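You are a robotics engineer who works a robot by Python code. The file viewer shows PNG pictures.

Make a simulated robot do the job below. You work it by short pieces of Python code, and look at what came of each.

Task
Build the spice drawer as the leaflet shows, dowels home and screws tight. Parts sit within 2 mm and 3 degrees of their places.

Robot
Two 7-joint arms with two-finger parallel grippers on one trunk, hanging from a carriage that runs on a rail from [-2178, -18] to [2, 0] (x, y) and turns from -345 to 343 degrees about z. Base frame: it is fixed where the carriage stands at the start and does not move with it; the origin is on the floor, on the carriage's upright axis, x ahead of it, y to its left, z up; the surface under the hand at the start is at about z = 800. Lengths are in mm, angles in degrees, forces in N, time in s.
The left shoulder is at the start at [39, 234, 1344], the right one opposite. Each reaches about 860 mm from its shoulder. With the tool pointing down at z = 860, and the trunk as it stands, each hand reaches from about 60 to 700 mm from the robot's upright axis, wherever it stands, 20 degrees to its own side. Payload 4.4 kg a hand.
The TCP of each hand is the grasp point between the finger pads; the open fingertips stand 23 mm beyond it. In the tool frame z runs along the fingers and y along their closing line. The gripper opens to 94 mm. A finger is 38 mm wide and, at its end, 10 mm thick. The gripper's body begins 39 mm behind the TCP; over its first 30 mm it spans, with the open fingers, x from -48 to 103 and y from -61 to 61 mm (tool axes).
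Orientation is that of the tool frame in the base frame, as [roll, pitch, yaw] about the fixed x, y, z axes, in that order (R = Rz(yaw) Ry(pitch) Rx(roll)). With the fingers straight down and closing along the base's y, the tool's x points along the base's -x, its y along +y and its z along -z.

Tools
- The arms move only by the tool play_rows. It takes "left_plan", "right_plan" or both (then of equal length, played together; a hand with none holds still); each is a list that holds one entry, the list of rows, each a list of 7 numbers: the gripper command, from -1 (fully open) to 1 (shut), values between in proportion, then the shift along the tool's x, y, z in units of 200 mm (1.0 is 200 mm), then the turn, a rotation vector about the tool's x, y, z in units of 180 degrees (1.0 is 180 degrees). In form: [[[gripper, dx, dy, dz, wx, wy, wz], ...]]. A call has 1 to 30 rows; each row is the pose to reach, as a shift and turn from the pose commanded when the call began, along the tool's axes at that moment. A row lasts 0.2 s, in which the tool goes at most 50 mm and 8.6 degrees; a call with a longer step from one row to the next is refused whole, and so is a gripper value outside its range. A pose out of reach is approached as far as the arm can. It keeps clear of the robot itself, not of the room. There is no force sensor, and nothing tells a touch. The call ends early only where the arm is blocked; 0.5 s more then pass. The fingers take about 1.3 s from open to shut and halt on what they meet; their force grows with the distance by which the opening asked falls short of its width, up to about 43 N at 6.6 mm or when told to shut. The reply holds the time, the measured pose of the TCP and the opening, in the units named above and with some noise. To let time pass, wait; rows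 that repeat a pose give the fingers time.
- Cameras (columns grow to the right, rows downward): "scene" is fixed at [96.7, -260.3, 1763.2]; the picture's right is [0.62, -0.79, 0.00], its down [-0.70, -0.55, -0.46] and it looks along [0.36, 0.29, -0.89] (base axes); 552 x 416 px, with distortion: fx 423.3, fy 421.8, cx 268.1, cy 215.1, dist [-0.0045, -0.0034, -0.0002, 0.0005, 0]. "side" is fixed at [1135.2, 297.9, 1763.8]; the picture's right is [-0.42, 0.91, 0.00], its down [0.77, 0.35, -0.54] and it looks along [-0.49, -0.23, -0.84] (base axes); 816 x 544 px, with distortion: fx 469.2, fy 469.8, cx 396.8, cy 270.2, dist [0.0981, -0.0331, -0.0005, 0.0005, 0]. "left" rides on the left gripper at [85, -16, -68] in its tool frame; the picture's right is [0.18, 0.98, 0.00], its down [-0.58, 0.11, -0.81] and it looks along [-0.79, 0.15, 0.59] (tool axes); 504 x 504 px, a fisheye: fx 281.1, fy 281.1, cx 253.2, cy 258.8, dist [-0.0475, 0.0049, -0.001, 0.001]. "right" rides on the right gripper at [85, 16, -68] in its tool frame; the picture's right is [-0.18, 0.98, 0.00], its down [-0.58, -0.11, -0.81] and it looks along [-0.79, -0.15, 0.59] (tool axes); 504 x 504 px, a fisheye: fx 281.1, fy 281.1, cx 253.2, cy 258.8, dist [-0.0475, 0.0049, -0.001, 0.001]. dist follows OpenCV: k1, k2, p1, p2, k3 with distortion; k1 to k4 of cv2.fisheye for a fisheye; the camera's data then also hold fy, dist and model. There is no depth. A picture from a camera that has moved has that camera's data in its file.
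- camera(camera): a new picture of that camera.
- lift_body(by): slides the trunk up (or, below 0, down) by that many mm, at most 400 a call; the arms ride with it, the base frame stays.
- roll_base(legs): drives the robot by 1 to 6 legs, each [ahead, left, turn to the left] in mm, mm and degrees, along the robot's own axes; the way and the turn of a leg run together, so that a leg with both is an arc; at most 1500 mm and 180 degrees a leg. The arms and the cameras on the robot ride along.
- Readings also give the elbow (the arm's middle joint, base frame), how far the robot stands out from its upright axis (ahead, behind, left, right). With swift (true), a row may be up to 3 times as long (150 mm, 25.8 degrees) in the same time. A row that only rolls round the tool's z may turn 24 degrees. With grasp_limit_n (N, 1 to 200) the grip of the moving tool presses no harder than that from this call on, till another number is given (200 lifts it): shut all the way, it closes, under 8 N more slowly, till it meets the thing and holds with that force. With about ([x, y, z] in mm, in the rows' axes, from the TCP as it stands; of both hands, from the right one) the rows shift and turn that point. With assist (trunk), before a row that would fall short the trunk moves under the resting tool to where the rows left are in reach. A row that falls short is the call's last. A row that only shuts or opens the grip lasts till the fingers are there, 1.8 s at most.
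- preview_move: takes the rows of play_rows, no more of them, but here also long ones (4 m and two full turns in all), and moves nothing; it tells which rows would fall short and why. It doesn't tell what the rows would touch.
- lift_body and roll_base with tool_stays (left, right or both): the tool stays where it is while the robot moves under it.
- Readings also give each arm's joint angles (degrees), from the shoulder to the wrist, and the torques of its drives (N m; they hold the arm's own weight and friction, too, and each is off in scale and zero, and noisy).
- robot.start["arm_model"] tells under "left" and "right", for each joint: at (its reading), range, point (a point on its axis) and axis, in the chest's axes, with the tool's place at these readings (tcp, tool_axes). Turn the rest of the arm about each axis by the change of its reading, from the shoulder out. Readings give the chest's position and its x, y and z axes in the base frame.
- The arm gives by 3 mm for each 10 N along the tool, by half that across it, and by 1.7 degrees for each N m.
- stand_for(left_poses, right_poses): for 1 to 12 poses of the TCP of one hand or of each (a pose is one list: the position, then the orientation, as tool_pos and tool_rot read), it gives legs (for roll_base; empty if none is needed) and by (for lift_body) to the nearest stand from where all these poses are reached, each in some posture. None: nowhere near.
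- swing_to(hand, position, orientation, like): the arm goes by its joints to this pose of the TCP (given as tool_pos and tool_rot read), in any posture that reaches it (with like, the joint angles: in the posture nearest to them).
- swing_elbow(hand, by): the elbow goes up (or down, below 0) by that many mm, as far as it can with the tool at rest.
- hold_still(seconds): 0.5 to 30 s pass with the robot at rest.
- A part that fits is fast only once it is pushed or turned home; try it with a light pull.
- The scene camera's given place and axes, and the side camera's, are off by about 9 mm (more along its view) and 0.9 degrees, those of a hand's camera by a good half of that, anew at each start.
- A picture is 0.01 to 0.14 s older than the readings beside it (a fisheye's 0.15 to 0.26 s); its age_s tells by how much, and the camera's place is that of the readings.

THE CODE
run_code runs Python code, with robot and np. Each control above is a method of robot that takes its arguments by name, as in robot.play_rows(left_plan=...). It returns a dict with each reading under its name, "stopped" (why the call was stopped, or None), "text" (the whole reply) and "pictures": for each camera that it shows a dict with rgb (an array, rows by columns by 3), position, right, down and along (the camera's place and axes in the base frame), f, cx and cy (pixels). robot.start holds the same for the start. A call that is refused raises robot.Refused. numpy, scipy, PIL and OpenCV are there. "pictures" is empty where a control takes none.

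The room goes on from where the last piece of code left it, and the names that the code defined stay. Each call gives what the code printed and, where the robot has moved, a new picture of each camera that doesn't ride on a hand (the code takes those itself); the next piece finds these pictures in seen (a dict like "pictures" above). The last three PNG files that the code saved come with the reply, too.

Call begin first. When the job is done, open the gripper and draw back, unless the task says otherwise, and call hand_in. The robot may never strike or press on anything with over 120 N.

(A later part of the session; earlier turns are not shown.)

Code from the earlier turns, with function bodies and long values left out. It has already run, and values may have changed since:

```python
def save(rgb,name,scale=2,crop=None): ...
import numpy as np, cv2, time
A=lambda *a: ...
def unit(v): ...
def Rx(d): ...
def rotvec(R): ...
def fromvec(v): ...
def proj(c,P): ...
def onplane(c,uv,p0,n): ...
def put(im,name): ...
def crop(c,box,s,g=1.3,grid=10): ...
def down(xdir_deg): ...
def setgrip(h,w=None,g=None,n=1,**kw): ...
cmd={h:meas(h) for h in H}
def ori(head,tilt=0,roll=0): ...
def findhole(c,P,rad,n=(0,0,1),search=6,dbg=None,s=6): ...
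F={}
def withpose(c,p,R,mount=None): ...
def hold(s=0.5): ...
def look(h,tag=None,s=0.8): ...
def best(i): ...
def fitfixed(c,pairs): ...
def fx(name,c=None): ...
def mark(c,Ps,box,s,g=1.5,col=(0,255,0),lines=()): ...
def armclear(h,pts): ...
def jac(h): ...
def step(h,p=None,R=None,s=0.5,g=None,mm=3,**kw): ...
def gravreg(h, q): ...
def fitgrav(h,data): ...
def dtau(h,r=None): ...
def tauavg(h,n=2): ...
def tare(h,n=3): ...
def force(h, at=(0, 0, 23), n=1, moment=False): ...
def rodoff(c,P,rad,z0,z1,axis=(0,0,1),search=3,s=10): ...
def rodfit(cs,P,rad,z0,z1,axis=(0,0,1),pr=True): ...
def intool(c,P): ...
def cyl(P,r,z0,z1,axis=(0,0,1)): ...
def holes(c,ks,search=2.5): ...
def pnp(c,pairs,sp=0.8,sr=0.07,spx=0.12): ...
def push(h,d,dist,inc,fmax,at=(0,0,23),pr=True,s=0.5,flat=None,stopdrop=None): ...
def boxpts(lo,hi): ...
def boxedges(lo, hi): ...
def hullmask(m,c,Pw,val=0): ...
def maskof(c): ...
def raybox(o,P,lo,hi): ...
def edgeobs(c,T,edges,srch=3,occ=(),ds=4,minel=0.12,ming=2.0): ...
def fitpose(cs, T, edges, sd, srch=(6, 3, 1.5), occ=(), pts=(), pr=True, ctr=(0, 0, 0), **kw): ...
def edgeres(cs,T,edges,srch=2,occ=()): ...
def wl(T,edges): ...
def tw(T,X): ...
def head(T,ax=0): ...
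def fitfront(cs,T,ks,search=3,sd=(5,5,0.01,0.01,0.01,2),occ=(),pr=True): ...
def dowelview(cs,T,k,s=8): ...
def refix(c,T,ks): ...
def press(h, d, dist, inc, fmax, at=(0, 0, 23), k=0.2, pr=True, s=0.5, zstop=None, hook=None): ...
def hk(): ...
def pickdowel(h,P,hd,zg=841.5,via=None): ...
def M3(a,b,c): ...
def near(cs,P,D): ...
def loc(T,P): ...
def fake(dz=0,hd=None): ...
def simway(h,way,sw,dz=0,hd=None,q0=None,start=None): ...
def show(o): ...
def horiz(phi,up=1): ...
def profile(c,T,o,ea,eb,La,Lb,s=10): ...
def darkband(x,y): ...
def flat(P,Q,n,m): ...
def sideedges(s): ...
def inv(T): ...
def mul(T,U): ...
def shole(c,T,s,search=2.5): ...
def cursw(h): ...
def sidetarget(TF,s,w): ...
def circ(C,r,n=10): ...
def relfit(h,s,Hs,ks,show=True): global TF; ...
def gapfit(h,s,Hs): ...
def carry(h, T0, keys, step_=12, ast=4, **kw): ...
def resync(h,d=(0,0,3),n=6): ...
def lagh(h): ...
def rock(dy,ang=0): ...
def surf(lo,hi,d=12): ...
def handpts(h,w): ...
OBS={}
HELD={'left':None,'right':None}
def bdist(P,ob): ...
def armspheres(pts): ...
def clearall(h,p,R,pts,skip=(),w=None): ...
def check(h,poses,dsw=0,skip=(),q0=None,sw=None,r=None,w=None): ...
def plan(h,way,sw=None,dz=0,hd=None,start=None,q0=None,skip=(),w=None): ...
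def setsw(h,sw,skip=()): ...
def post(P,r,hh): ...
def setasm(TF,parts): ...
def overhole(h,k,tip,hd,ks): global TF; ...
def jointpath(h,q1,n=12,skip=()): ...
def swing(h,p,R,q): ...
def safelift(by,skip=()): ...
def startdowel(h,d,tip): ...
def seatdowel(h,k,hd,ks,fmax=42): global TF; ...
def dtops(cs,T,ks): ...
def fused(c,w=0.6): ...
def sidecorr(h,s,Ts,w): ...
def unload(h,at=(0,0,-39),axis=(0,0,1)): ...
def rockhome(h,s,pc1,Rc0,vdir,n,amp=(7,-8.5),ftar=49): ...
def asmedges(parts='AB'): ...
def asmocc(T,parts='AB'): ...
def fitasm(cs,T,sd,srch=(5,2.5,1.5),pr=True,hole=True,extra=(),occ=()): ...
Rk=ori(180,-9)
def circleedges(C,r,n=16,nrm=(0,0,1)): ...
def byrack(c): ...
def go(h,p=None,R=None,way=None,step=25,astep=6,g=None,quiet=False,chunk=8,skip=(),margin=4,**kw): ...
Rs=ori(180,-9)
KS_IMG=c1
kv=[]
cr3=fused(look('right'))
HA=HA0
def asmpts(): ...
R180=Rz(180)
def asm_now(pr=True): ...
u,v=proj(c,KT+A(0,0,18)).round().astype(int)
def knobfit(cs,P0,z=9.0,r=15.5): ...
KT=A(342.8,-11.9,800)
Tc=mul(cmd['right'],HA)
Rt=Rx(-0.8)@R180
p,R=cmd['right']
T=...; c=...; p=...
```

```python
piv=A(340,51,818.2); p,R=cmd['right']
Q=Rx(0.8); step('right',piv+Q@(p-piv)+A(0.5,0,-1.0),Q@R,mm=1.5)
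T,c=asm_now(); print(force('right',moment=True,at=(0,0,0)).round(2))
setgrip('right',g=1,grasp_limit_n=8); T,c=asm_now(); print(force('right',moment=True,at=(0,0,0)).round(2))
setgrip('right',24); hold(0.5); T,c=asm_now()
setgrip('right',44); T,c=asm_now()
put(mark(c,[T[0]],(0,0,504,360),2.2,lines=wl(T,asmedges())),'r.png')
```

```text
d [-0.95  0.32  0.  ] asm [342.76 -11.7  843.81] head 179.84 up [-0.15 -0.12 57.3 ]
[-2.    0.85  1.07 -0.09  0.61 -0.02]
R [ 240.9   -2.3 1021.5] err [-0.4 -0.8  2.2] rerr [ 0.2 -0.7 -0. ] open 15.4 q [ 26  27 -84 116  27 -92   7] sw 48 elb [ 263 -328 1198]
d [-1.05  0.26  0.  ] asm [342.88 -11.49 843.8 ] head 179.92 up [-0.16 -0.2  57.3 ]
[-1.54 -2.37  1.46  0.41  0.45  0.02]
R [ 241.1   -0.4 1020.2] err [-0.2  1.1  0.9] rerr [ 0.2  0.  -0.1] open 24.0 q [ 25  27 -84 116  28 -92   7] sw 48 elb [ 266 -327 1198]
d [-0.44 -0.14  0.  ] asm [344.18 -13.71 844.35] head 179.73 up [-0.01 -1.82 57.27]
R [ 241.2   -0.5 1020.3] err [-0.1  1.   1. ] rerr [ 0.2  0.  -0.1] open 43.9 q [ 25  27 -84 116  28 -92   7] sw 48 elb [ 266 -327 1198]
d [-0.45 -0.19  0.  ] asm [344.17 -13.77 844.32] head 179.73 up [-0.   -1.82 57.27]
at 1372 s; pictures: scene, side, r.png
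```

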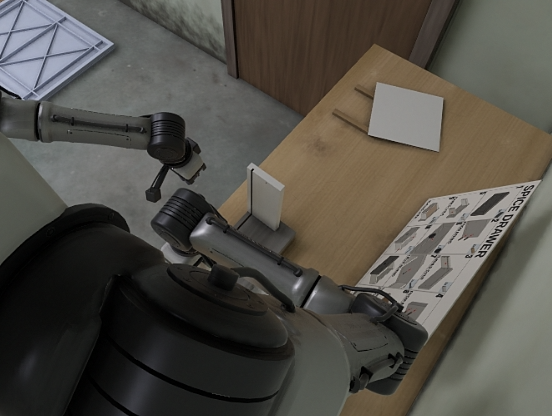

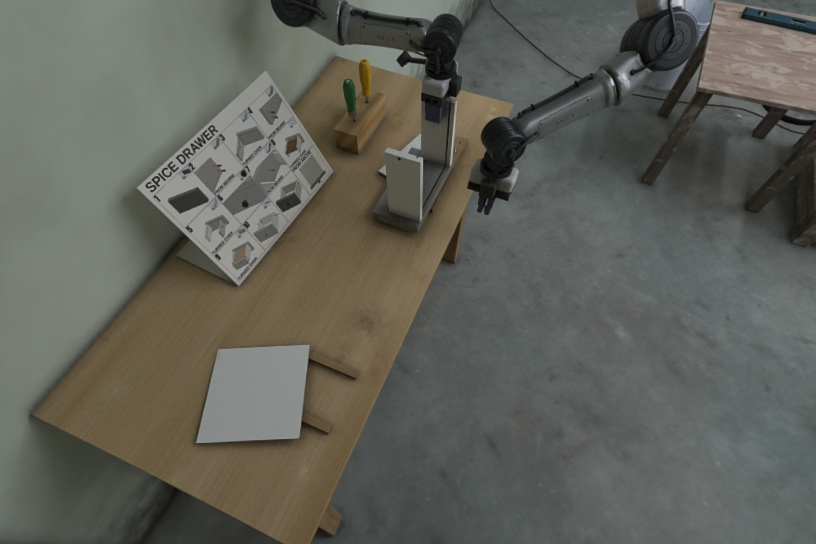

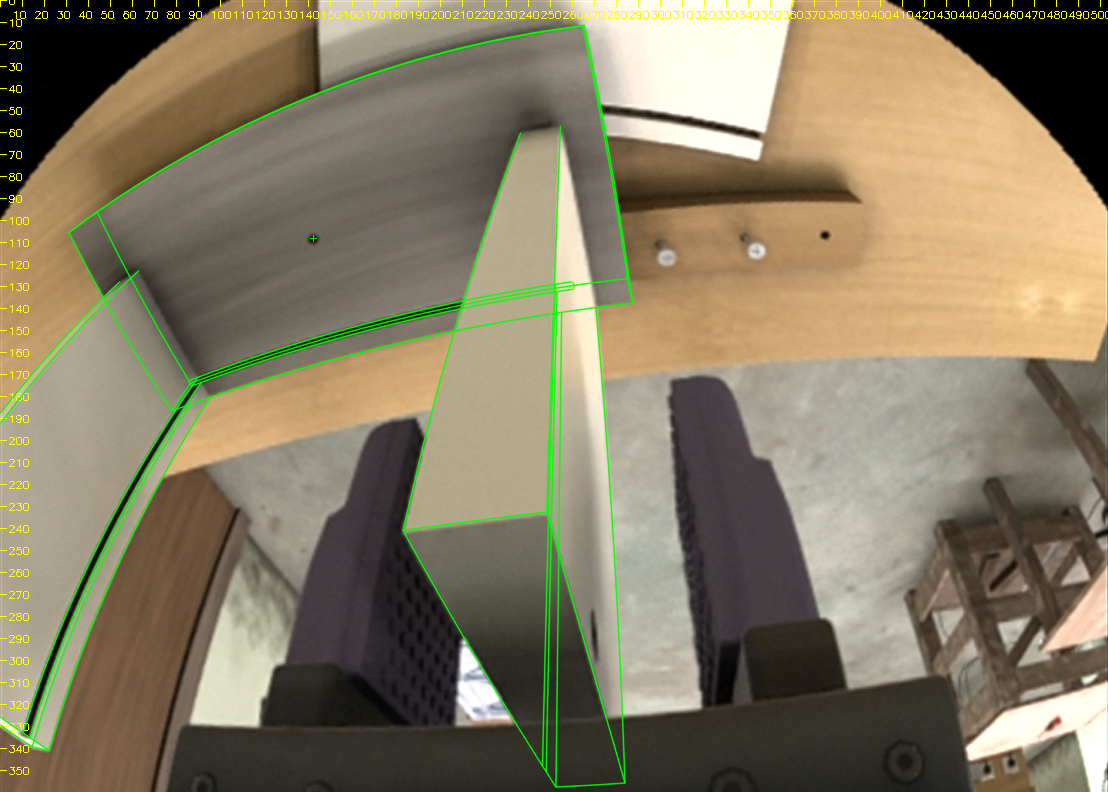

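```python
HELD['right']=None; TK=T; setasm(TK,'AB'); OBS['knob']=post(KT,16,18)
p,R=cmd['right']
go('right',p+A(0,0,75),R,step=12,skip=('sideB',))
setgrip('right',94,grasp_limit_n=200)
def lm(c):
    o=findhole(c,F['r7'],2.0,search=3); d=F['r7']-o['P']; print('d',d.round(2),o['rms'].round(2),end=' '); return withpose(c,c['T'][0]+d,c['T'][1])
vv=[]
for P,Rr in ((A(300,20,1095),down(270)),(A(340,50,1000),ori(270,-12)),(A(342,75,930),ori(270,-10))):
    go('right',P,Rr,step=15); c=fused(look('right')); vv.append(c)
    uv=proj(c,F['r7']); print(uv.round(), c['position'].round(1))
    Tn=fitasm([c],TK,(3,3,1,1,1,1)); 
    o=findhole(c,TK[0],2.05,search=3); print(o['P'].round(2),o['rms'].round(2))
put(np.hstack([mark(c,[TK[0],F['r7']],(0,0,504,504),1.2,lines=wl(TK,asmedges())) for c in vv]),'r.png')
```

```text
R [ 240.9   -1.6 1094.6] err [-0.4 -0.1  0.3] rerr [ 0.2  0.  -0.1] open 43.9 q [  28   26  -80  127   33 -103   10] sw 47 elb [ 282 -321 1210]
R [ 240.9   -1.6 1094.4] err [-0.4 -0.1  0.1] rerr [ 0.2  0.  -0.1] open 93.9 q [  28   26  -80  127   33 -103   10] sw 47 elb [ 282 -321 1210]
R [ 298.4   21.2 1094.7] err [-1.6  1.2 -0.3] rerr [ 0.1  0.1 -0.2] open 93.9 q [  33   24  -76  119   38 -101    5] sw 51 elb [ 307 -303 1222]
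[395.  71.] [ 283.4  -63.2 1158.2]
asm [344.53 -13.74 844.  ] head 179.70 up [-0.02 -1.76 57.27] holes 1
[344.54 -13.53 844.32] 0.15
R [338.4  51.4 999.9] err [-1.6  1.4 -0.1] rerr [ 0.   0.1 -0.2] open 93.9 q [ 29  23 -76 100  35 -74  -7] sw 52 elb [ 284 -302 1204]
[472.  50.] [ 323.2  -44.8 1044.4]
asm [345.33 -13.1  843.72] head 179.69 up [-0.05 -1.96 57.27] holes 0
[345.31 -13.09 844.32] 0.68
R [342.   75.3 929.4] err [ 0.   0.3 -0.6] rerr [ 0.  -0.  -0.1] open 93.9 q [ 27  16 -78  84  33 -67 -10] sw 50 elb [ 272 -258 1188]
[524.  73.] [325.9 -18.5 977.9]
asm [345.22 -13.42 844.13] head 179.76 up [-0.02 -1.86 57.27] holes 0
[343.57 -16.7  844.32] 0.0
at 1382 s; pictures: scene, side, r.png
```

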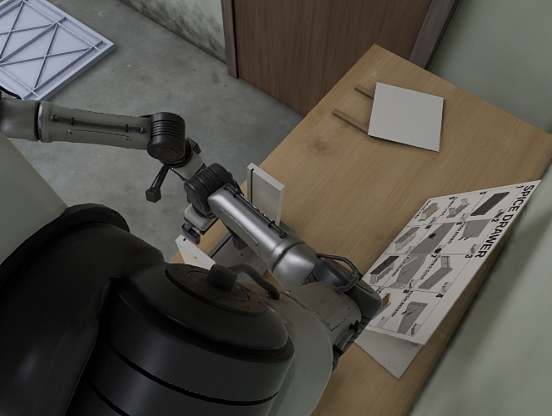

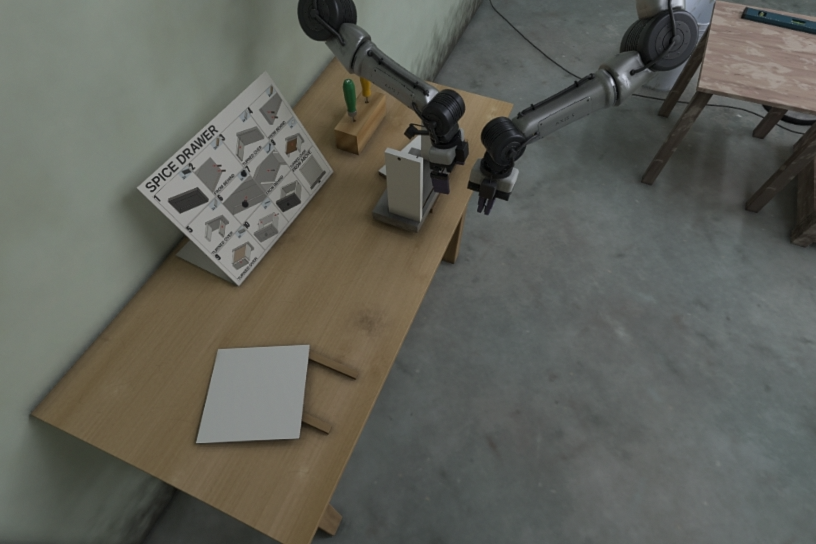

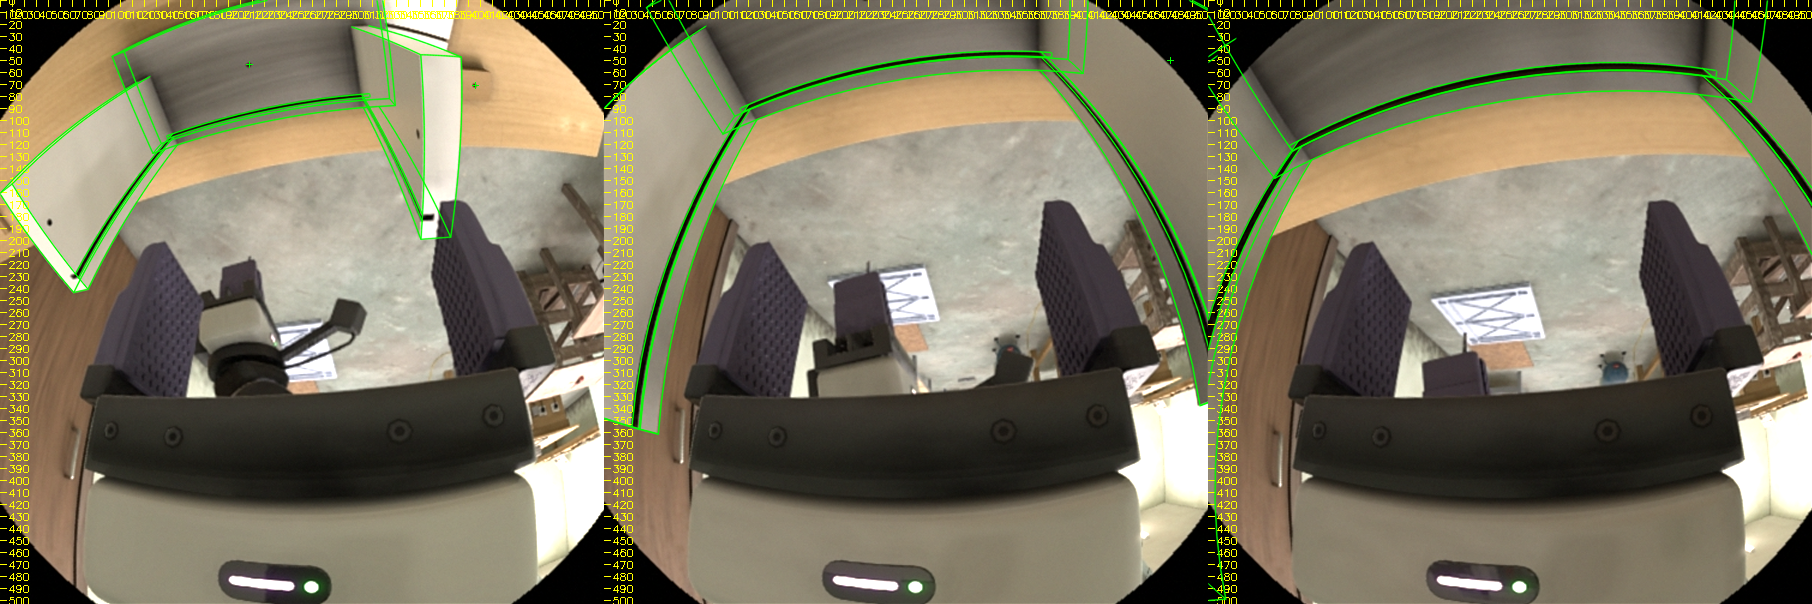

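```python
TK=fitasm(vv,TK,(3,3,1,1,1,1)); TK=(A(344.6,-13.55,843.9),TK[1]); setasm(TK,'AB')
go('left',A(430,250,930),Rs)
def campose(h,C,R):
    c=withpose(vv[-1] if h=='right' else KS_IMG,np.zeros(3),R); return A(C)-c['position']
ax=TK[1][:,2]
ims=[]; hv=[]
Rr=ori(270,14)
for off in ((0,0),(5,0),(-5,0),(0,5),(0,-5)):
    P=campose('right',TK[0]+ax*118+A(*off,0),Rr)
    go('right',P,Rr,step=15,quiet=True); c=fused(look('right')); hv.append(c)
    o=findhole(c,TK[0],2.05,search=3); print(P.round(1),o['P'].round(2),o['rms'].round(2))
    u,v=o['uv'].round().astype(int); ims.append(crop(c,(u-10,v-10,u+10,v+10),16,3.0))
put(np.hstack(ims),'a.png'); save(c['rgb'],'r.png',1.5)
```

```text
asm [344.74 -13.31 843.91] head 179.57 up [-0.1  -1.9  57.27] holes 1
L [432.4 250.3 929.2] err [ 2.4  0.3 -0.8] rerr [ 0.  -0.   0.1] open 6.9 q [ 34  26 -73  75  38 -62  42] sw 68 elb [ 166  414 1233]
[360.4  48.2 880.1] [344.67 -13.02 843.9 ] 0.14
[365.4  48.2 880.1] [344.64 -13.12 843.9 ] 0.11
[355.4  48.2 880.1] [344.54 -13.49 843.9 ] 0.26
[360.4  53.2 880.1] [344.35 -13.59 843.9 ] 0.1
[360.4  43.2 880.1] [344.81 -13.69 843.9 ] 0.19
at 1390 s; pictures: scene, side, a.png, r.png
```

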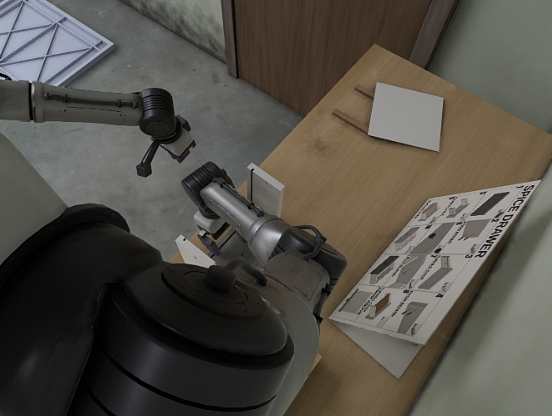

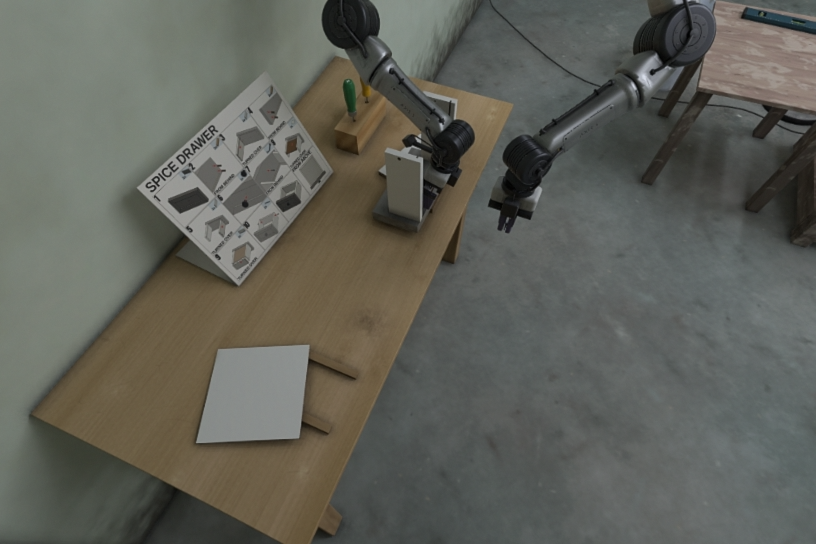

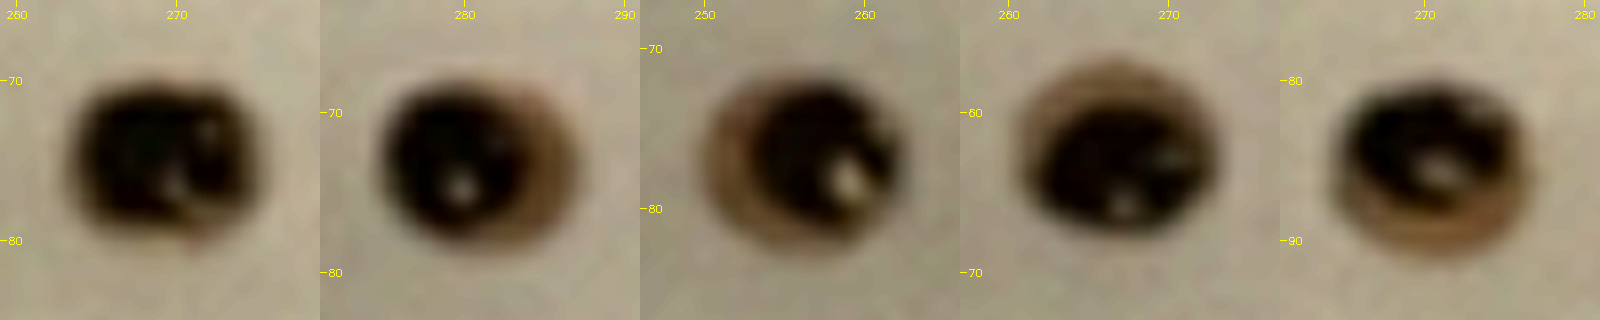

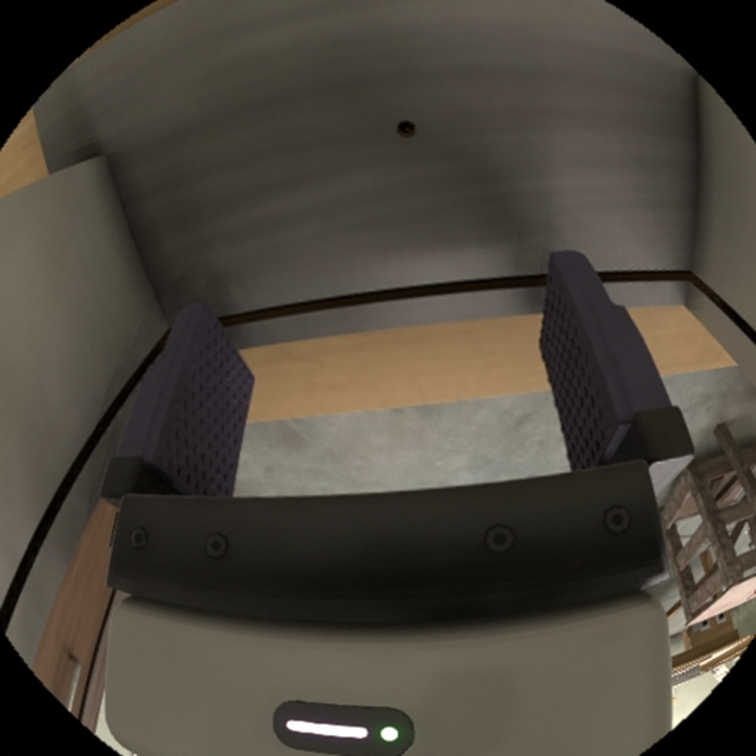

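```python
hv0=hv
gB=tw(TK,(102.5,-10,200-24)); RgB=TK[1]@R180.T@down(270)
go('right',way=[(A(345,30,1000),down(270)),(A(335,10,1100),down(270)),(gB+A(0,0,85),RgB)],step=20)
setgrip('right',40)
go('right',gB,RgB,step=12,skip=('sideB',))
HA=mul(inv(cmd['right']),TK)
T,c=asm_now(); Hn=mul(inv(c['T']),T); 
e=loc(c['T'],tw(T,(102.5,-10,176))); print('side in tool',e.round(2), rotvec(c['T'][1].T@T[1]@R180.T@down(270)).round(2))
p,R=cmd['right']; step('right',p+R@A(0,e[1],0),R)
tare('right')
setgrip('right',g=1,grasp_limit_n=200); hold(0.5)
T,c=asm_now(); HA=mul(inv(c['T']),T); print(force('right',moment=True,at=(0,0,0)).round(2), force('right',at=(0,0,200)).round(2))
```

```text
R [ 242.7   -7.7 1104.3] err [ 0.8  0.9 -0.7] rerr [-0.1 -0.1 -0.2] open 93.9 q [  28   28  -79  129   33 -103   10] sw 48 elb [ 283 -333 1213]
R [ 242.5   -7.7 1104.2] err [ 0.6  0.9 -0.8] rerr [ 0.2  0.1 -0.3] open 40.7 q [  28   28  -79  130   34 -102   10] sw 48 elb [ 279 -334 1213]
R [ 242.6   -7.7 1018.8] err [ 0.7  0.9 -1.2] rerr [ 0.2  0.2 -0.1] open 40.7 q [ 24  28 -82 117  27 -89   6] sw 48 elb [ 255 -342 1204]
d [-0.2  -0.54  0.  ] asm [344.35 -13.76 844.73] head 179.78 up [-0.01 -1.76 57.27]
side in tool [-0.7   0.04 -0.96] [ 0.02  0.22 -0.32]
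R [ 243.    -8.2 1019.3] err [ 1.2  0.4 -0.7] rerr [0.1 0.2 0. ] open 14.9 q [ 24  28 -83 117  27 -89   6] sw 48 elb [ 253 -341 1202]
d [-0.06 -0.37  0.  ] asm [344.34 -13.65 844.5 ] head 179.72 up [-0.07 -1.86 57.27]
[ 0.73  0.29  0.59 -0.04  0.08  0.04] [ 0.14 -0.    0.8 ]
at 1404 s; pictures: scene, side
```

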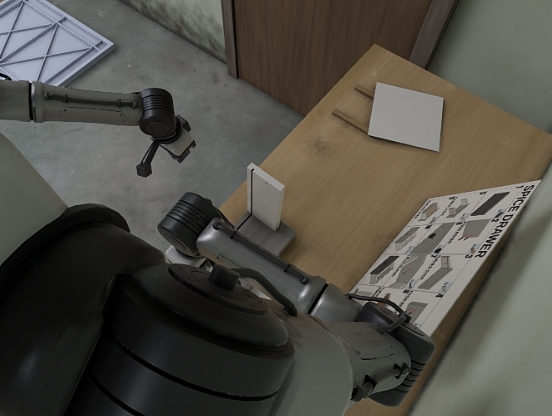

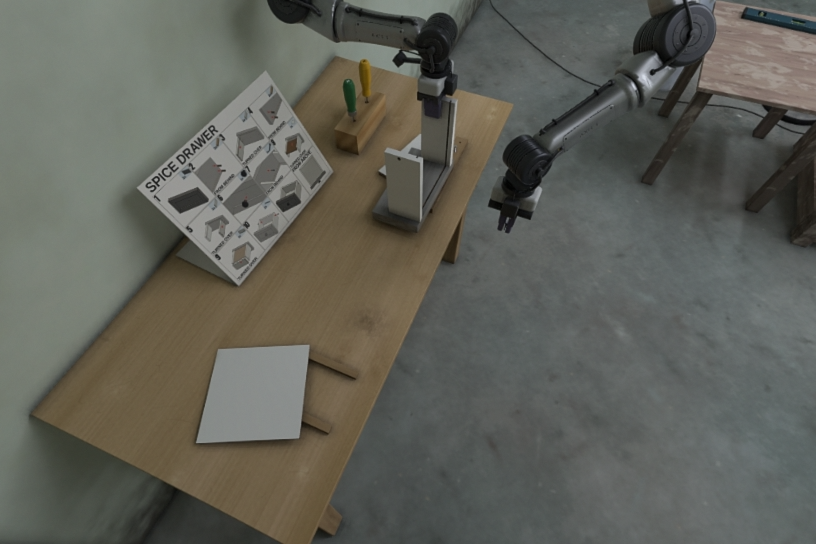

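```python
C0=cmd['right']; piv=A(340,20,818.2)
def tilted(C,a,d=(0,0,0)): Q=Rx(-a); return (piv+Q@(C[0]-piv)+A(d),Q@C[1])
def rep():
    T,c=asm_now(False); L=tw(T,(0,0,-18)); print('L',L.round(2),'hd %.2f'%head(T),'up',(T[1][:2,2]*57.3).round(2),'W',force('right',moment=True,at=(0,0,0)).round(2)); return T,L
step('right',*tilted(C0,1.8),mm=2); T,L=rep()
d=A(0,0,0.)
for i in range(12):
    e=A(342.8,-11.65)-L[:2]
    if np.linalg.norm(e)<0.45: break
    d[:2]+=unit(np.r_[e,0])[:2]*min(1.0,np.linalg.norm(e)*0.8)
    step('right',*tilted(C0,1.8,d),mm=2); print(d.round(1),end=' '); T,L=rep()
```

```text
L [344.05 -12.7  827.23] hd 179.55 up [-0.14 -0.14] W [ 0.94 -1.16 -0.37 -0.01 -0.11 -0.09]
[-0.8  0.6  0. ] L [344.08 -12.64 827.44] hd 179.48 up [-0.08 -0.14] W [ 1.4  -0.87 -0.14 -0.09 -0.03 -0.1 ]
[-1.6  1.3  0. ] L [342.65 -11.78 827.03] hd 179.47 up [-0.05 -0.13] W [ 1.15  0.53  0.44 -0.22 -0.14 -0.13]
at 1410 s; pictures: scene, side
```

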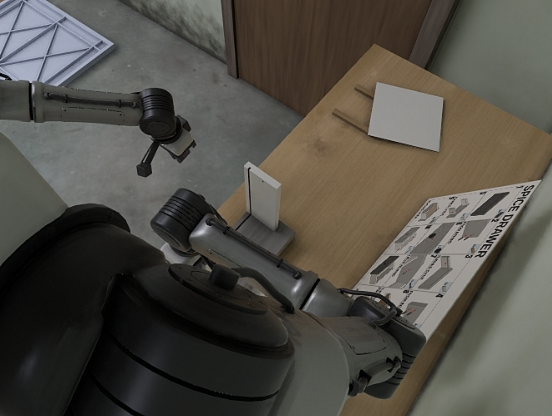

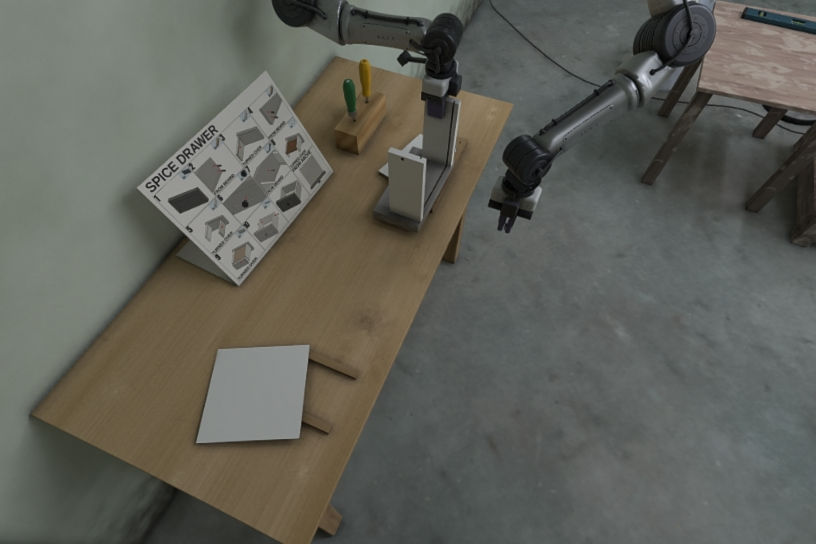

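```python
step('right',*tilted(C0,0.0,d*0.9),mm=1.5); T,L=rep()
setgrip('right',22); T,L=rep()
setgrip('right',40); T,L=rep()
TK=T; setasm(TK,'AB')
p,R=cmd['right']
go('right',p+A(0,0,80),R,step=12,skip=('sideB',),quiet=True)
go('right',way=[(A(335,10,1100),down(270)),(A(345,30,1000),down(270))],step=20,quiet=True)
ax=TK[1][:,2]; ims=[]; hv=[]
for off in ((0,0),(3,0),(-3,0),(0,3),(0,-3)):
    P=campose('right',TK[0]+ax*116+A(*off,0),Rr)
    go('right',P,Rr,step=15,quiet=True); c=fused(look('right')); hv.append(c)
    o=findhole(c,TK[0],2.05,search=3); print(P.round(1),o['P'].round(2),o['rms'].round(2))
    u,v=o['uv'].round().astype(int); ims.append(crop(c,(u-10,v-10,u+10,v+10),16,3.0))
put(np.hstack(ims),'a.png')
```

```text
L [342.53 -12.05 826.74] hd 179.79 up [-0.07 -1.85] W [ 1.1   1.97 -0.97 -0.13  0.14  0.07]
R [ 239.9   -8.3 1021.4] err [-0.5 -0.8  1.4] rerr [0.1 0.1 0.1] open 22.0 q [ 24  28 -83 117  27 -90   6] sw 48 elb [ 257 -337 1200]
L [342.27 -11.79 825.86] hd 179.84 up [-0.04 -1.87] W [-0.42  0.13  0.31 -0.03 -0.08  0.01]
R [ 239.9   -8.2 1021.3] err [-0.5 -0.7  1.3] rerr [0.1 0.1 0.1] open 39.9 q [ 24  28 -83 117  27 -90   6] sw 48 elb [ 257 -337 1200]
L [342.26 -11.93 826.1 ] hd 179.82 up [ 0.01 -1.78] W [ 0.96  1.89 -0.83 -0.35  0.15 -0.03]
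[358.3  49.6 878.3] [342.78 -12.4  844.09] 0.07
[361.3  49.6 878.3] [342.91 -12.32 844.09] 0.08
[355.3  49.6 878.3] [342.48 -12.71 844.09] 0.06
[358.3  52.6 878.3] [343.34 -12.45 844.09] 0.07
[358.3  46.6 878.3] [343.28 -11.89 844.09] 0.06
at 1430 s; pictures: scene, side, a.png
```

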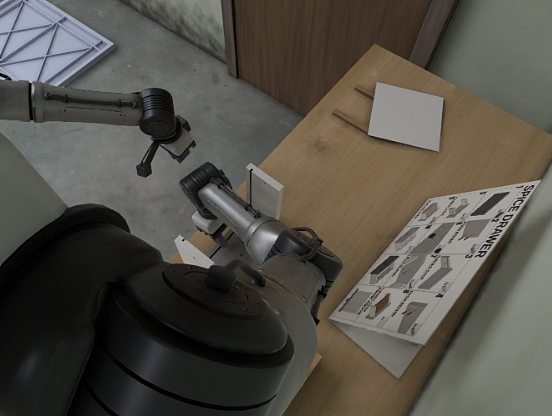

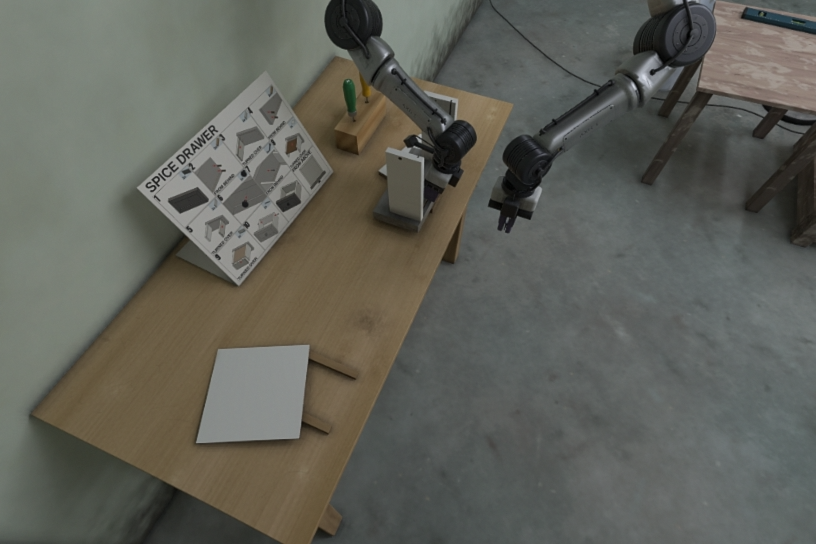

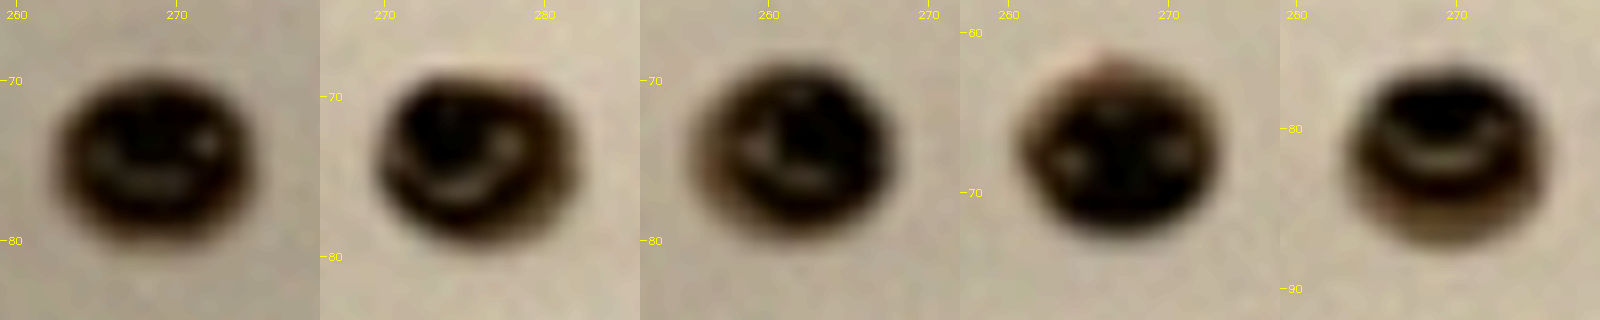

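```python
TK=(A(342.95,-12.35,844.0),TK[1]); setasm(TK,'AB')
go('right',way=[(A(345,10,960),down(270)),(A(345,-120,1000),down(270)),(A(430,-200,1080),down(200))],step=20)
TIP=A(12.2,0,41.8)
Qk=fromvec(np.degrees(np.cross(A(0,0,1),TK[1][:,2])))
Rk=Qk@ori(270,-9); ax=TK[1][:,2]
def tipat(P,R,TIP): return A(P)-R@TIP
o=plan('left',[(A(345,150,950),ori(270,-9)),(tipat(TK[0]+ax*30,Rk,TIP),Rk),(tipat(TK[0]-ax*16,Rk,TIP),Rk)],skip=('front','knob'))
```

```text
CLEARANCE 3 ([('arm-wall', -2), ('body-sideA', 45), ('body-sideB', 48)], 0, array([ 93,  67,  71,  33, 127,  38, 162]), array([ 27,  44, -76, 111,  37, -77, -10]))
R [344.5 -99.7 995.6] err [-0.5  1.7  1.3] rerr [-0.1 -0.1  0.2] open 39.9 q [ 28  41 -77 110  36 -78  -9] sw 69 elb [ 275 -408 1246]
Traceback (most recent call last):
  File "code138", line 2, in <module>
    go('right',way=[(A(345,10,960),down(270)),(A(345,-120,1000),down(270)),(A(430,-200,1080),down(200))],step=20)
    ~~^^^^^^^^^^^^^^^^^^^^^^^^^^^^^^^^^^^^^^^^^^^^^^^^^^^^^^^^^^^^^^^^^^^^^^^^^^^^^^^^^^^^^^^^^^^^^^^^^^^^^^^^^^^
Stop: clearance
at 1433 s; pictures: scene, side
```

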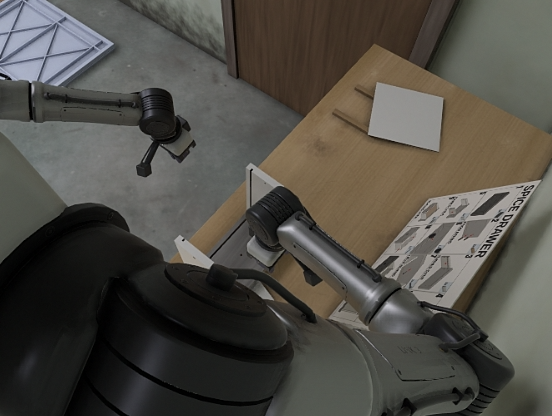

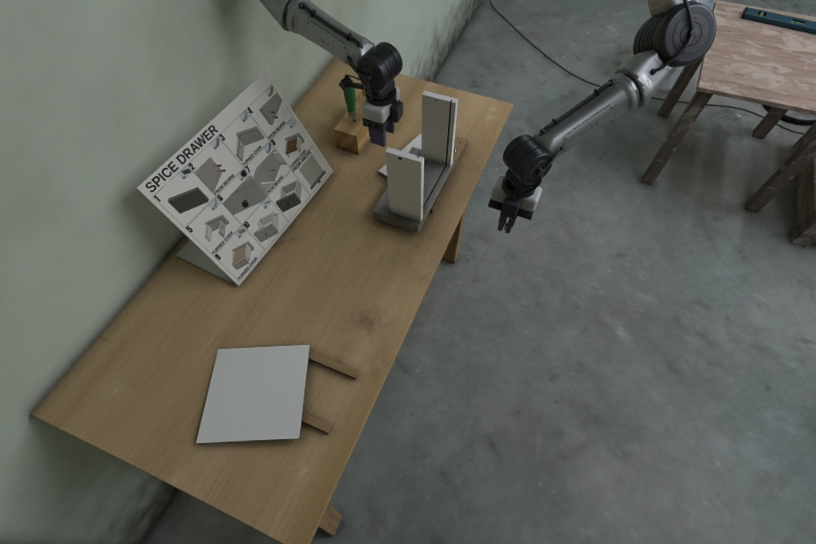

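```python
setsw('right',48)
go('right',A(360,-100,1090),down(250),step=20)
setsw('right',42)
go('right',A(560,-150,1110),down(180),step=20)
TIP=A(12.2,0,41.8)
Qk=fromvec(np.degrees(np.cross(A(0,0,1),TK[1][:,2])))
Rk=Qk@ori(270,-9); ax=TK[1][:,2]
def tipat(P,R,TIP): return A(P)-R@TIP
o=plan('left',[(A(345,150,950),ori(270,-9)),(tipat(TK[0]+ax*30,Rk,TIP),Rk),(tipat(TK[0]-ax*16,Rk,TIP),Rk)],skip=('front','knob'))
Rk2=Qk@ori(90,-9)
o=plan('left',[(A(345,150,950),ori(90,-9)),(tipat(TK[0]+ax*30,Rk2,TIP),Rk2),(tipat(TK[0]-ax*16,Rk2,TIP),Rk2)],skip=('front','knob'))
```

```text
sw 69 -> 50
R [ 359.2  -99.6 1090.3] err [-0.8  0.4  0.3] rerr [-0.1 -0.2  0.4] open 39.9 q [  12   33  -45  122   33 -104   -4] sw 45 elb [ 211 -387 1201]
sw 45 -> 42
R [ 560.3 -149.3 1111. ] err [0.3 0.7 1. ] rerr [ 0.2  0.1 -0.1] open 39.9 q [  24   19  -18   91   26 -108   30] sw 27 elb [ 279 -295 1199]
[('arm-sideB', 19), ('held-rack', 24), ('arm-sideA', 27)] res 0 lim [100  14  41  49 120  35   8] q [  38   -9 -106   51   44  -68  160]
[('arm-sideB', 20), ('arm-sideA', 27), ('held-rack', 27)] res 0 lim [ 99  21  44  54 115  50 134] q [  38   -2 -103   58   49  -53  -24]
at 1441 s; pictures: scene, side
```

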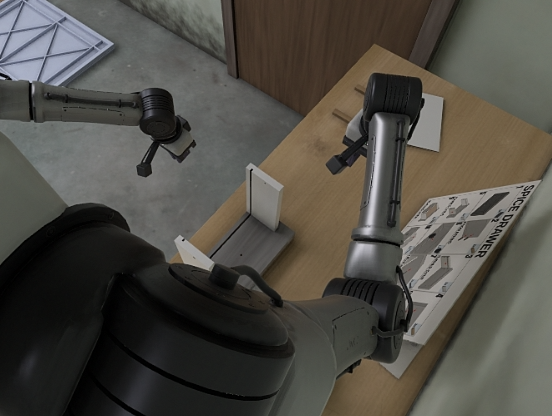

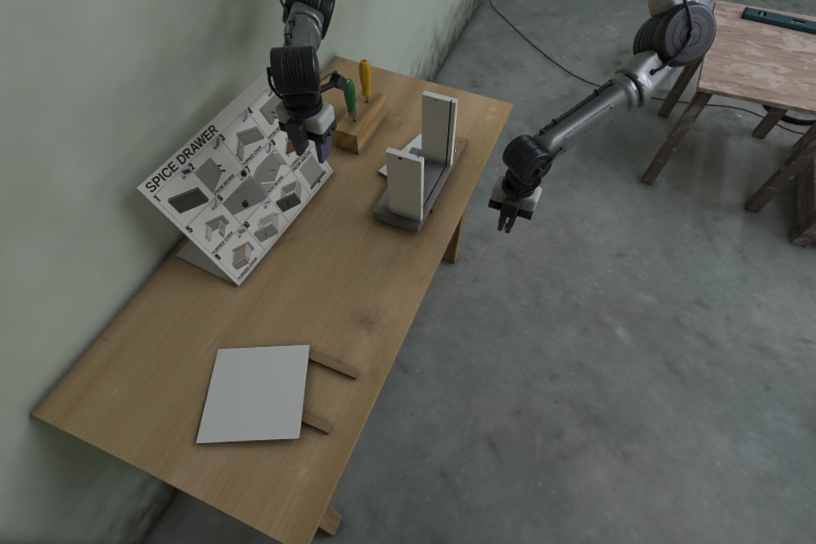

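```python
Rk=Rk2
go('left',A(380,220,950),ori(90,-9))
go('left',way=[(A(345,150,950),ori(90,-9)),(tipat(TK[0]+ax*40,Rk,TIP),Rk)],step=18)
go('left',tipat(TK[0]+ax*8,Rk,TIP),Rk,step=8,skip=('front',))
cl=[]
c=fused(look('left')); cl.append(c)
o=findhole(c,TK[0],2.05,search=3); print(o['P'].round(2),o['rms'],o['r'])
Tn=fitasm([c],TK,(3,3,1,0.5,0.5,0.5))
put(np.hstack([mark(c,[TK[0],tw(c['T'],TIP)],(220,130,290,220),8,1.6),cv2.resize(mark(c,[],(0,0,504,504),1,lines=wl(Tn,asmedges())),(720,720))]),'l.png')
```

```text
L [379.9 220.1 949.9] err [-0.1  0.1 -0.1] rerr [-0.3 -0.1 -0.2] open 6.9 q [ 46  32 -94  85  58 -55 -41] sw 86 elb [ 190  452 1280]
L [342.8 -21.2 928.3] err [-0.2 -0.8  1.3] rerr [-0.3  0.2  0.1] open 6.9 q [ 40   3 -97  73  45 -63 -21] sw 62 elb [ 226  275 1222]
L [342.7 -20.7 895.5] err [-0.3 -1.3  0.5] rerr [ 0.  -0.1 -0.1] open 6.9 q [ 37   1 -98  65  44 -59 -24] sw 62 elb [ 215  259 1215]
[342.83 -11.86 844.  ] 0.4460807667237948 2.2543688766159122
asm [342.92 -11.77 844.1 ] head 179.87 up [-0.04 -1.71 57.28] holes 0
at 1451 s; pictures: scene, side, l.png
```

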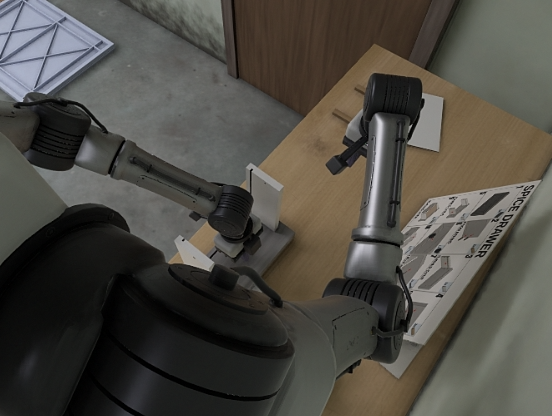

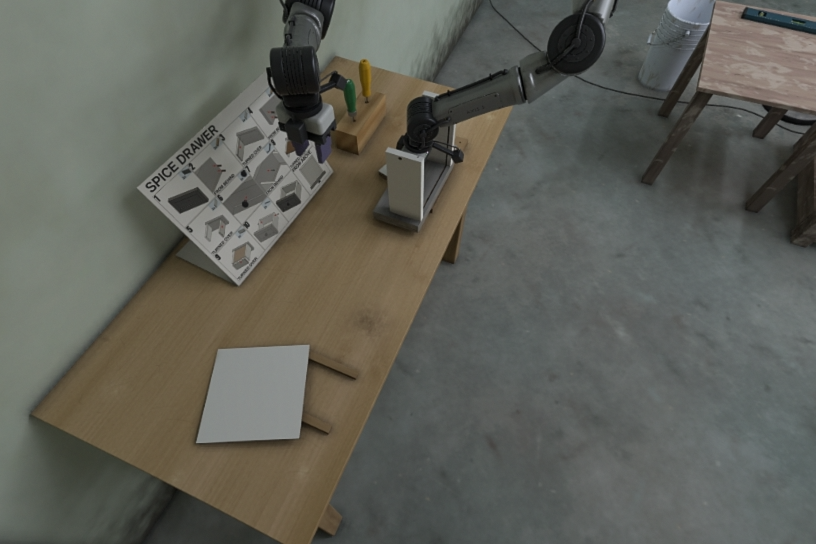

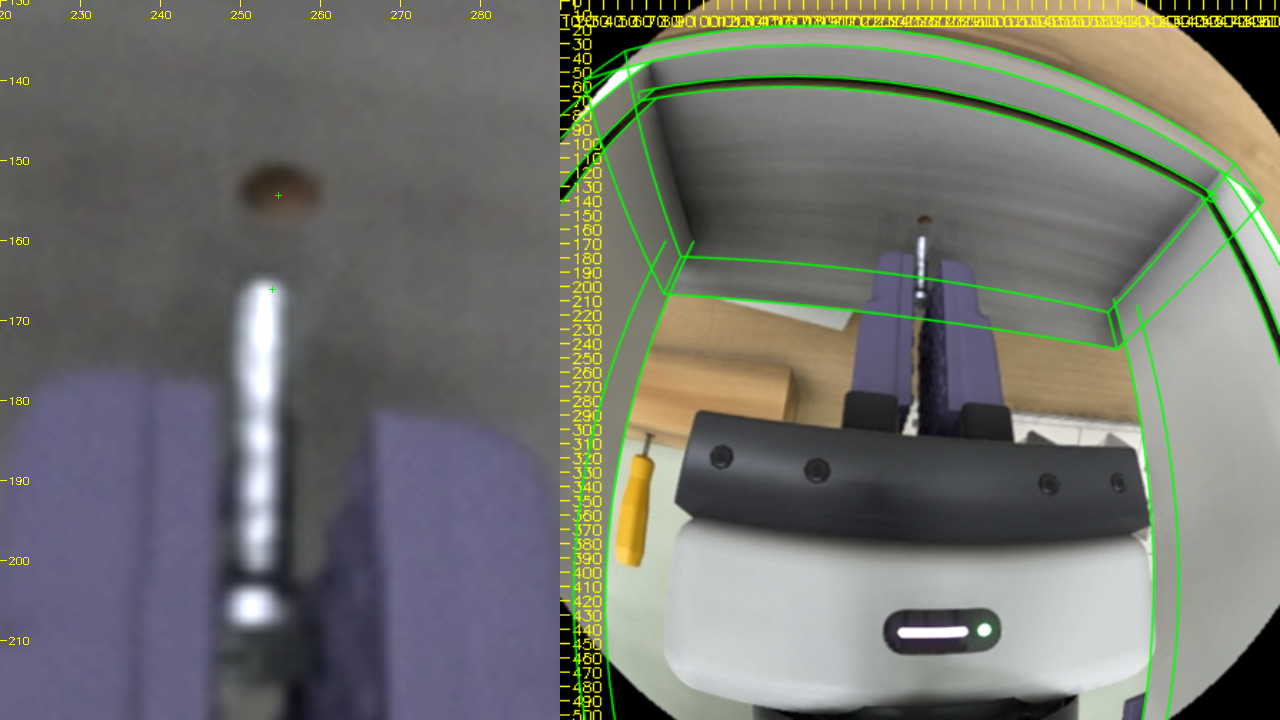

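```python
Pt=onplane(c,A(253.0,167.3),tw(c['T'],TIP),ax); TIP=intool(c,Pt); print(TIP)
def servo(hgt):
    c=fused(look('left')); o=findhole(c,TK[0],2.05,search=2.5); Pt=tw(c['T'],TIP); d=o['P']-Pt; h_=-(d@ax); lat=d+ax*h_
    print('hole',o['P'].round(2),'rms',round(o['rms'],2),'h',round(h_,2),'lat',lat.round(2))
    step('left',cmd['left'][0]+lat+ax*(hgt-h_)); return c
servo(6); servo(5)
c=servo(2.0); tare('left')
c=fused(look('left'))
put(np.hstack([mark(cc,[TK[0],tw(cc['T'],TIP)],(230,140,280,200),10,1.6) for cc in (c,)]),'l.png')
```

```text
[11.27 -0.3  41.95]
hole [342.73 -11.91 844.  ] rms 0.19 h 8.55 lat [0.2  1.73 0.05]
hole [342.48 -11.14 844.  ] rms 0.62 h 5.33 lat [-0.12  0.39  0.01]
hole [342.37 -10.74 844.  ] rms 0.6 h 5.15 lat [-0.16  0.56  0.02]
at 1458 s; pictures: scene, side, l.png
```

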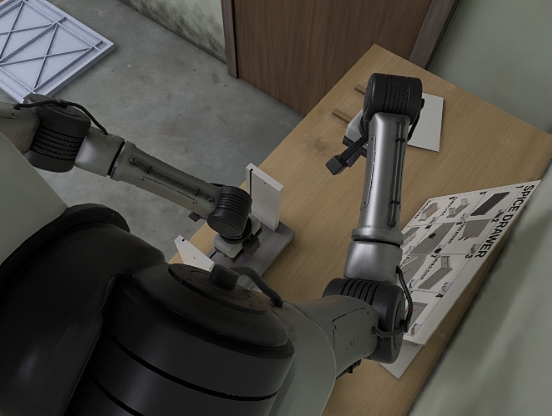

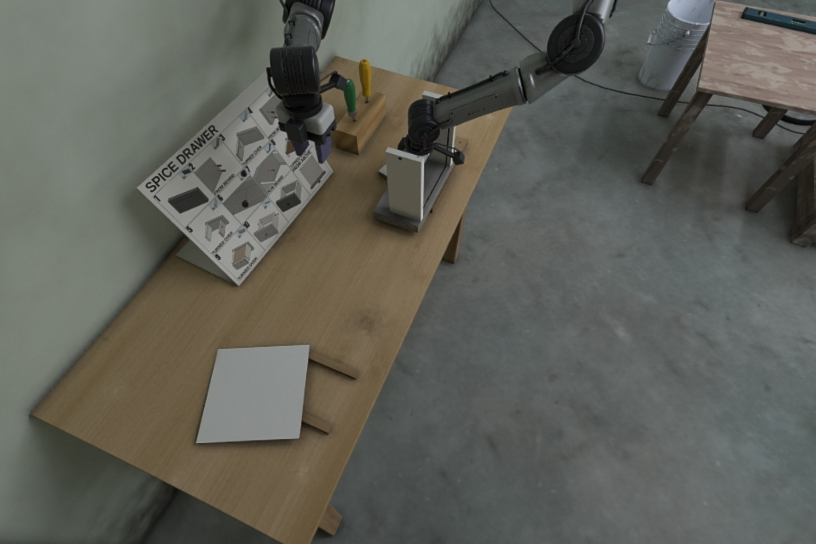

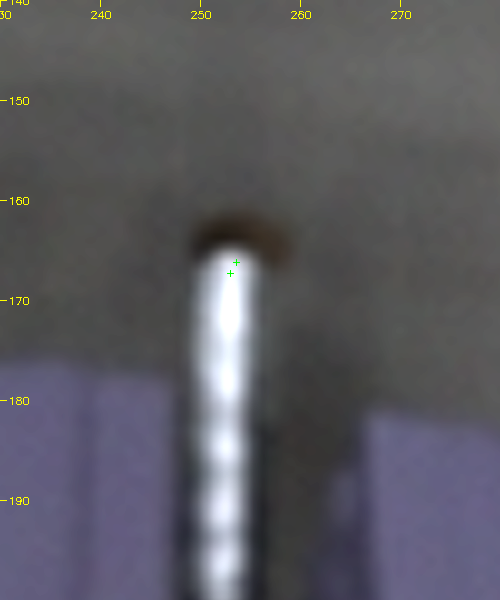

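```python
step('left',cmd['left'][0]+A(0.3,-0.2,0))
log=press('left',-ax,7,1.0,3.5,at=TIP,k=0.2)
c=fused(look('left'))
put(mark(c,[TK[0],tw(c['T'],TIP)],(230,140,280,220),8,1.6),'l.png')
```

```text
1.0 cmd [343.2 -16.7 888.1] at [342.6 -17.1 888.3] F [ 0.1  0.2 -0.1] 
 2.0 cmd [343.2 -16.7 887.1] at [342.9 -17.2 886.5] F [-0.1  0.2  0.3] 
 3.0 cmd [343.2 -16.7 886.1] at [343.1 -17.2 886.1] F [0.  0.  1.5] 
 4.0 cmd [343.2 -16.7 885.1] at [343.1 -17.2 886. ] F [-0.4  0.3  3.1] 
 5.0 cmd [343.2 -16.6 884.1] at [342.  -17.3 886. ] F [ 0.4 -0.5  0. ] 
 6.0 cmd [343.2 -16.6 883.1] at [342.2 -17.4 883.2] F [-0.3 -0.8 -0.2] 
 7.0 cmd [343.2 -16.6 882.1] at [342.9 -17.7 884.3] F [ 0.4 -1.3  1.6]
at 1467 s; pictures: scene, side, l.png
```

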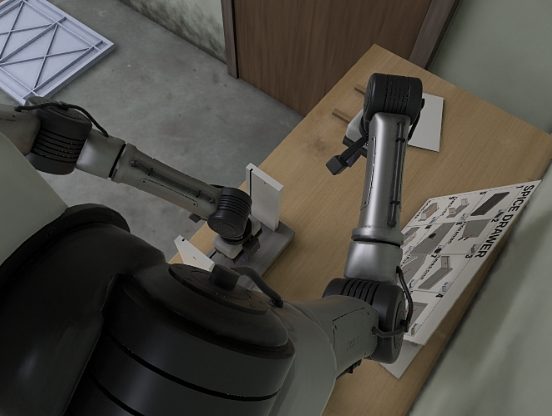

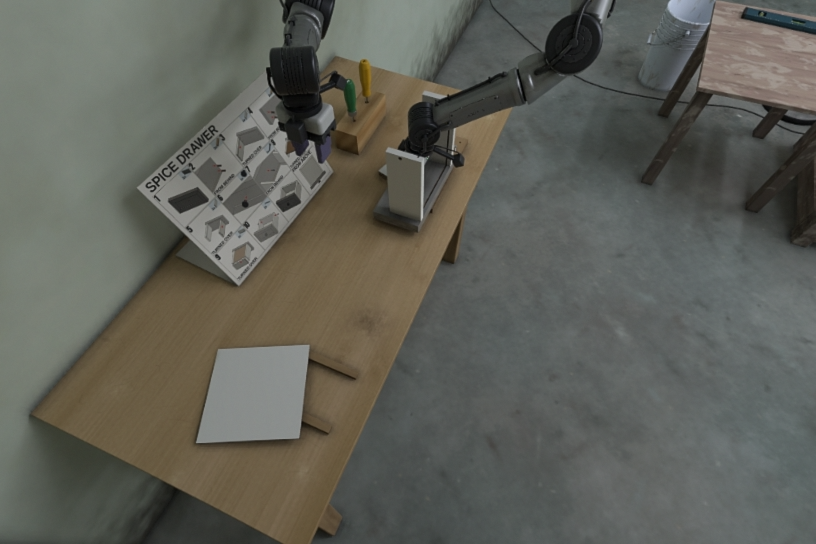

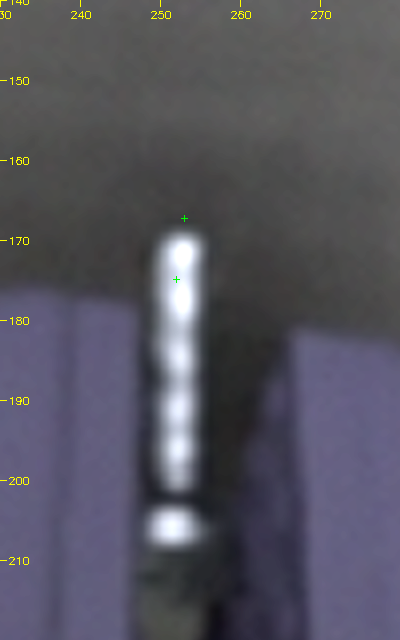

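```python
step('left',cmd['left'][0]+A(0,-0.6,0))
log=press('left',-ax,10.5,1.5,3.5,at=TIP,k=0.4)
c=fused(look('left'))
put(mark(c,[TK[0],tw(c['T'],TIP)],(220,150,290,230),8,1.6),'l.png')
```

```text
1.5 cmd [343.2 -17.2 880.6] at [343.4 -18.  881.7] F [ 0.  0. -0.] 
 3.0 cmd [343.2 -17.1 879.1] at [343.3 -17.4 878.9] F [-0.   0.1 -0.3] 
 4.5 cmd [343.2 -17.1 877.6] at [343.1 -19.1 879.1] F [ 0.  -0.2  0. ] 
 6.0 cmd [343.2 -17.  876.1] at [343.7 -16.4 876.7] F [ 0.   0.  -0.2] 
 7.5 cmd [343.2 -17.  874.6] at [343.4 -16.3 875. ] F [-0.1  0.1 -0.1] 
 9.0 cmd [343.2 -16.9 873.1] at [343.  -17.7 873.8] F [ 0.1  0.1 -0.1] 
10.5 cmd [343.2 -16.9 871.6] at [343.  -16.2 871.3] F [-0.1 -0.1 -0.1]
at 1476 s; pictures: scene, side, l.png
```

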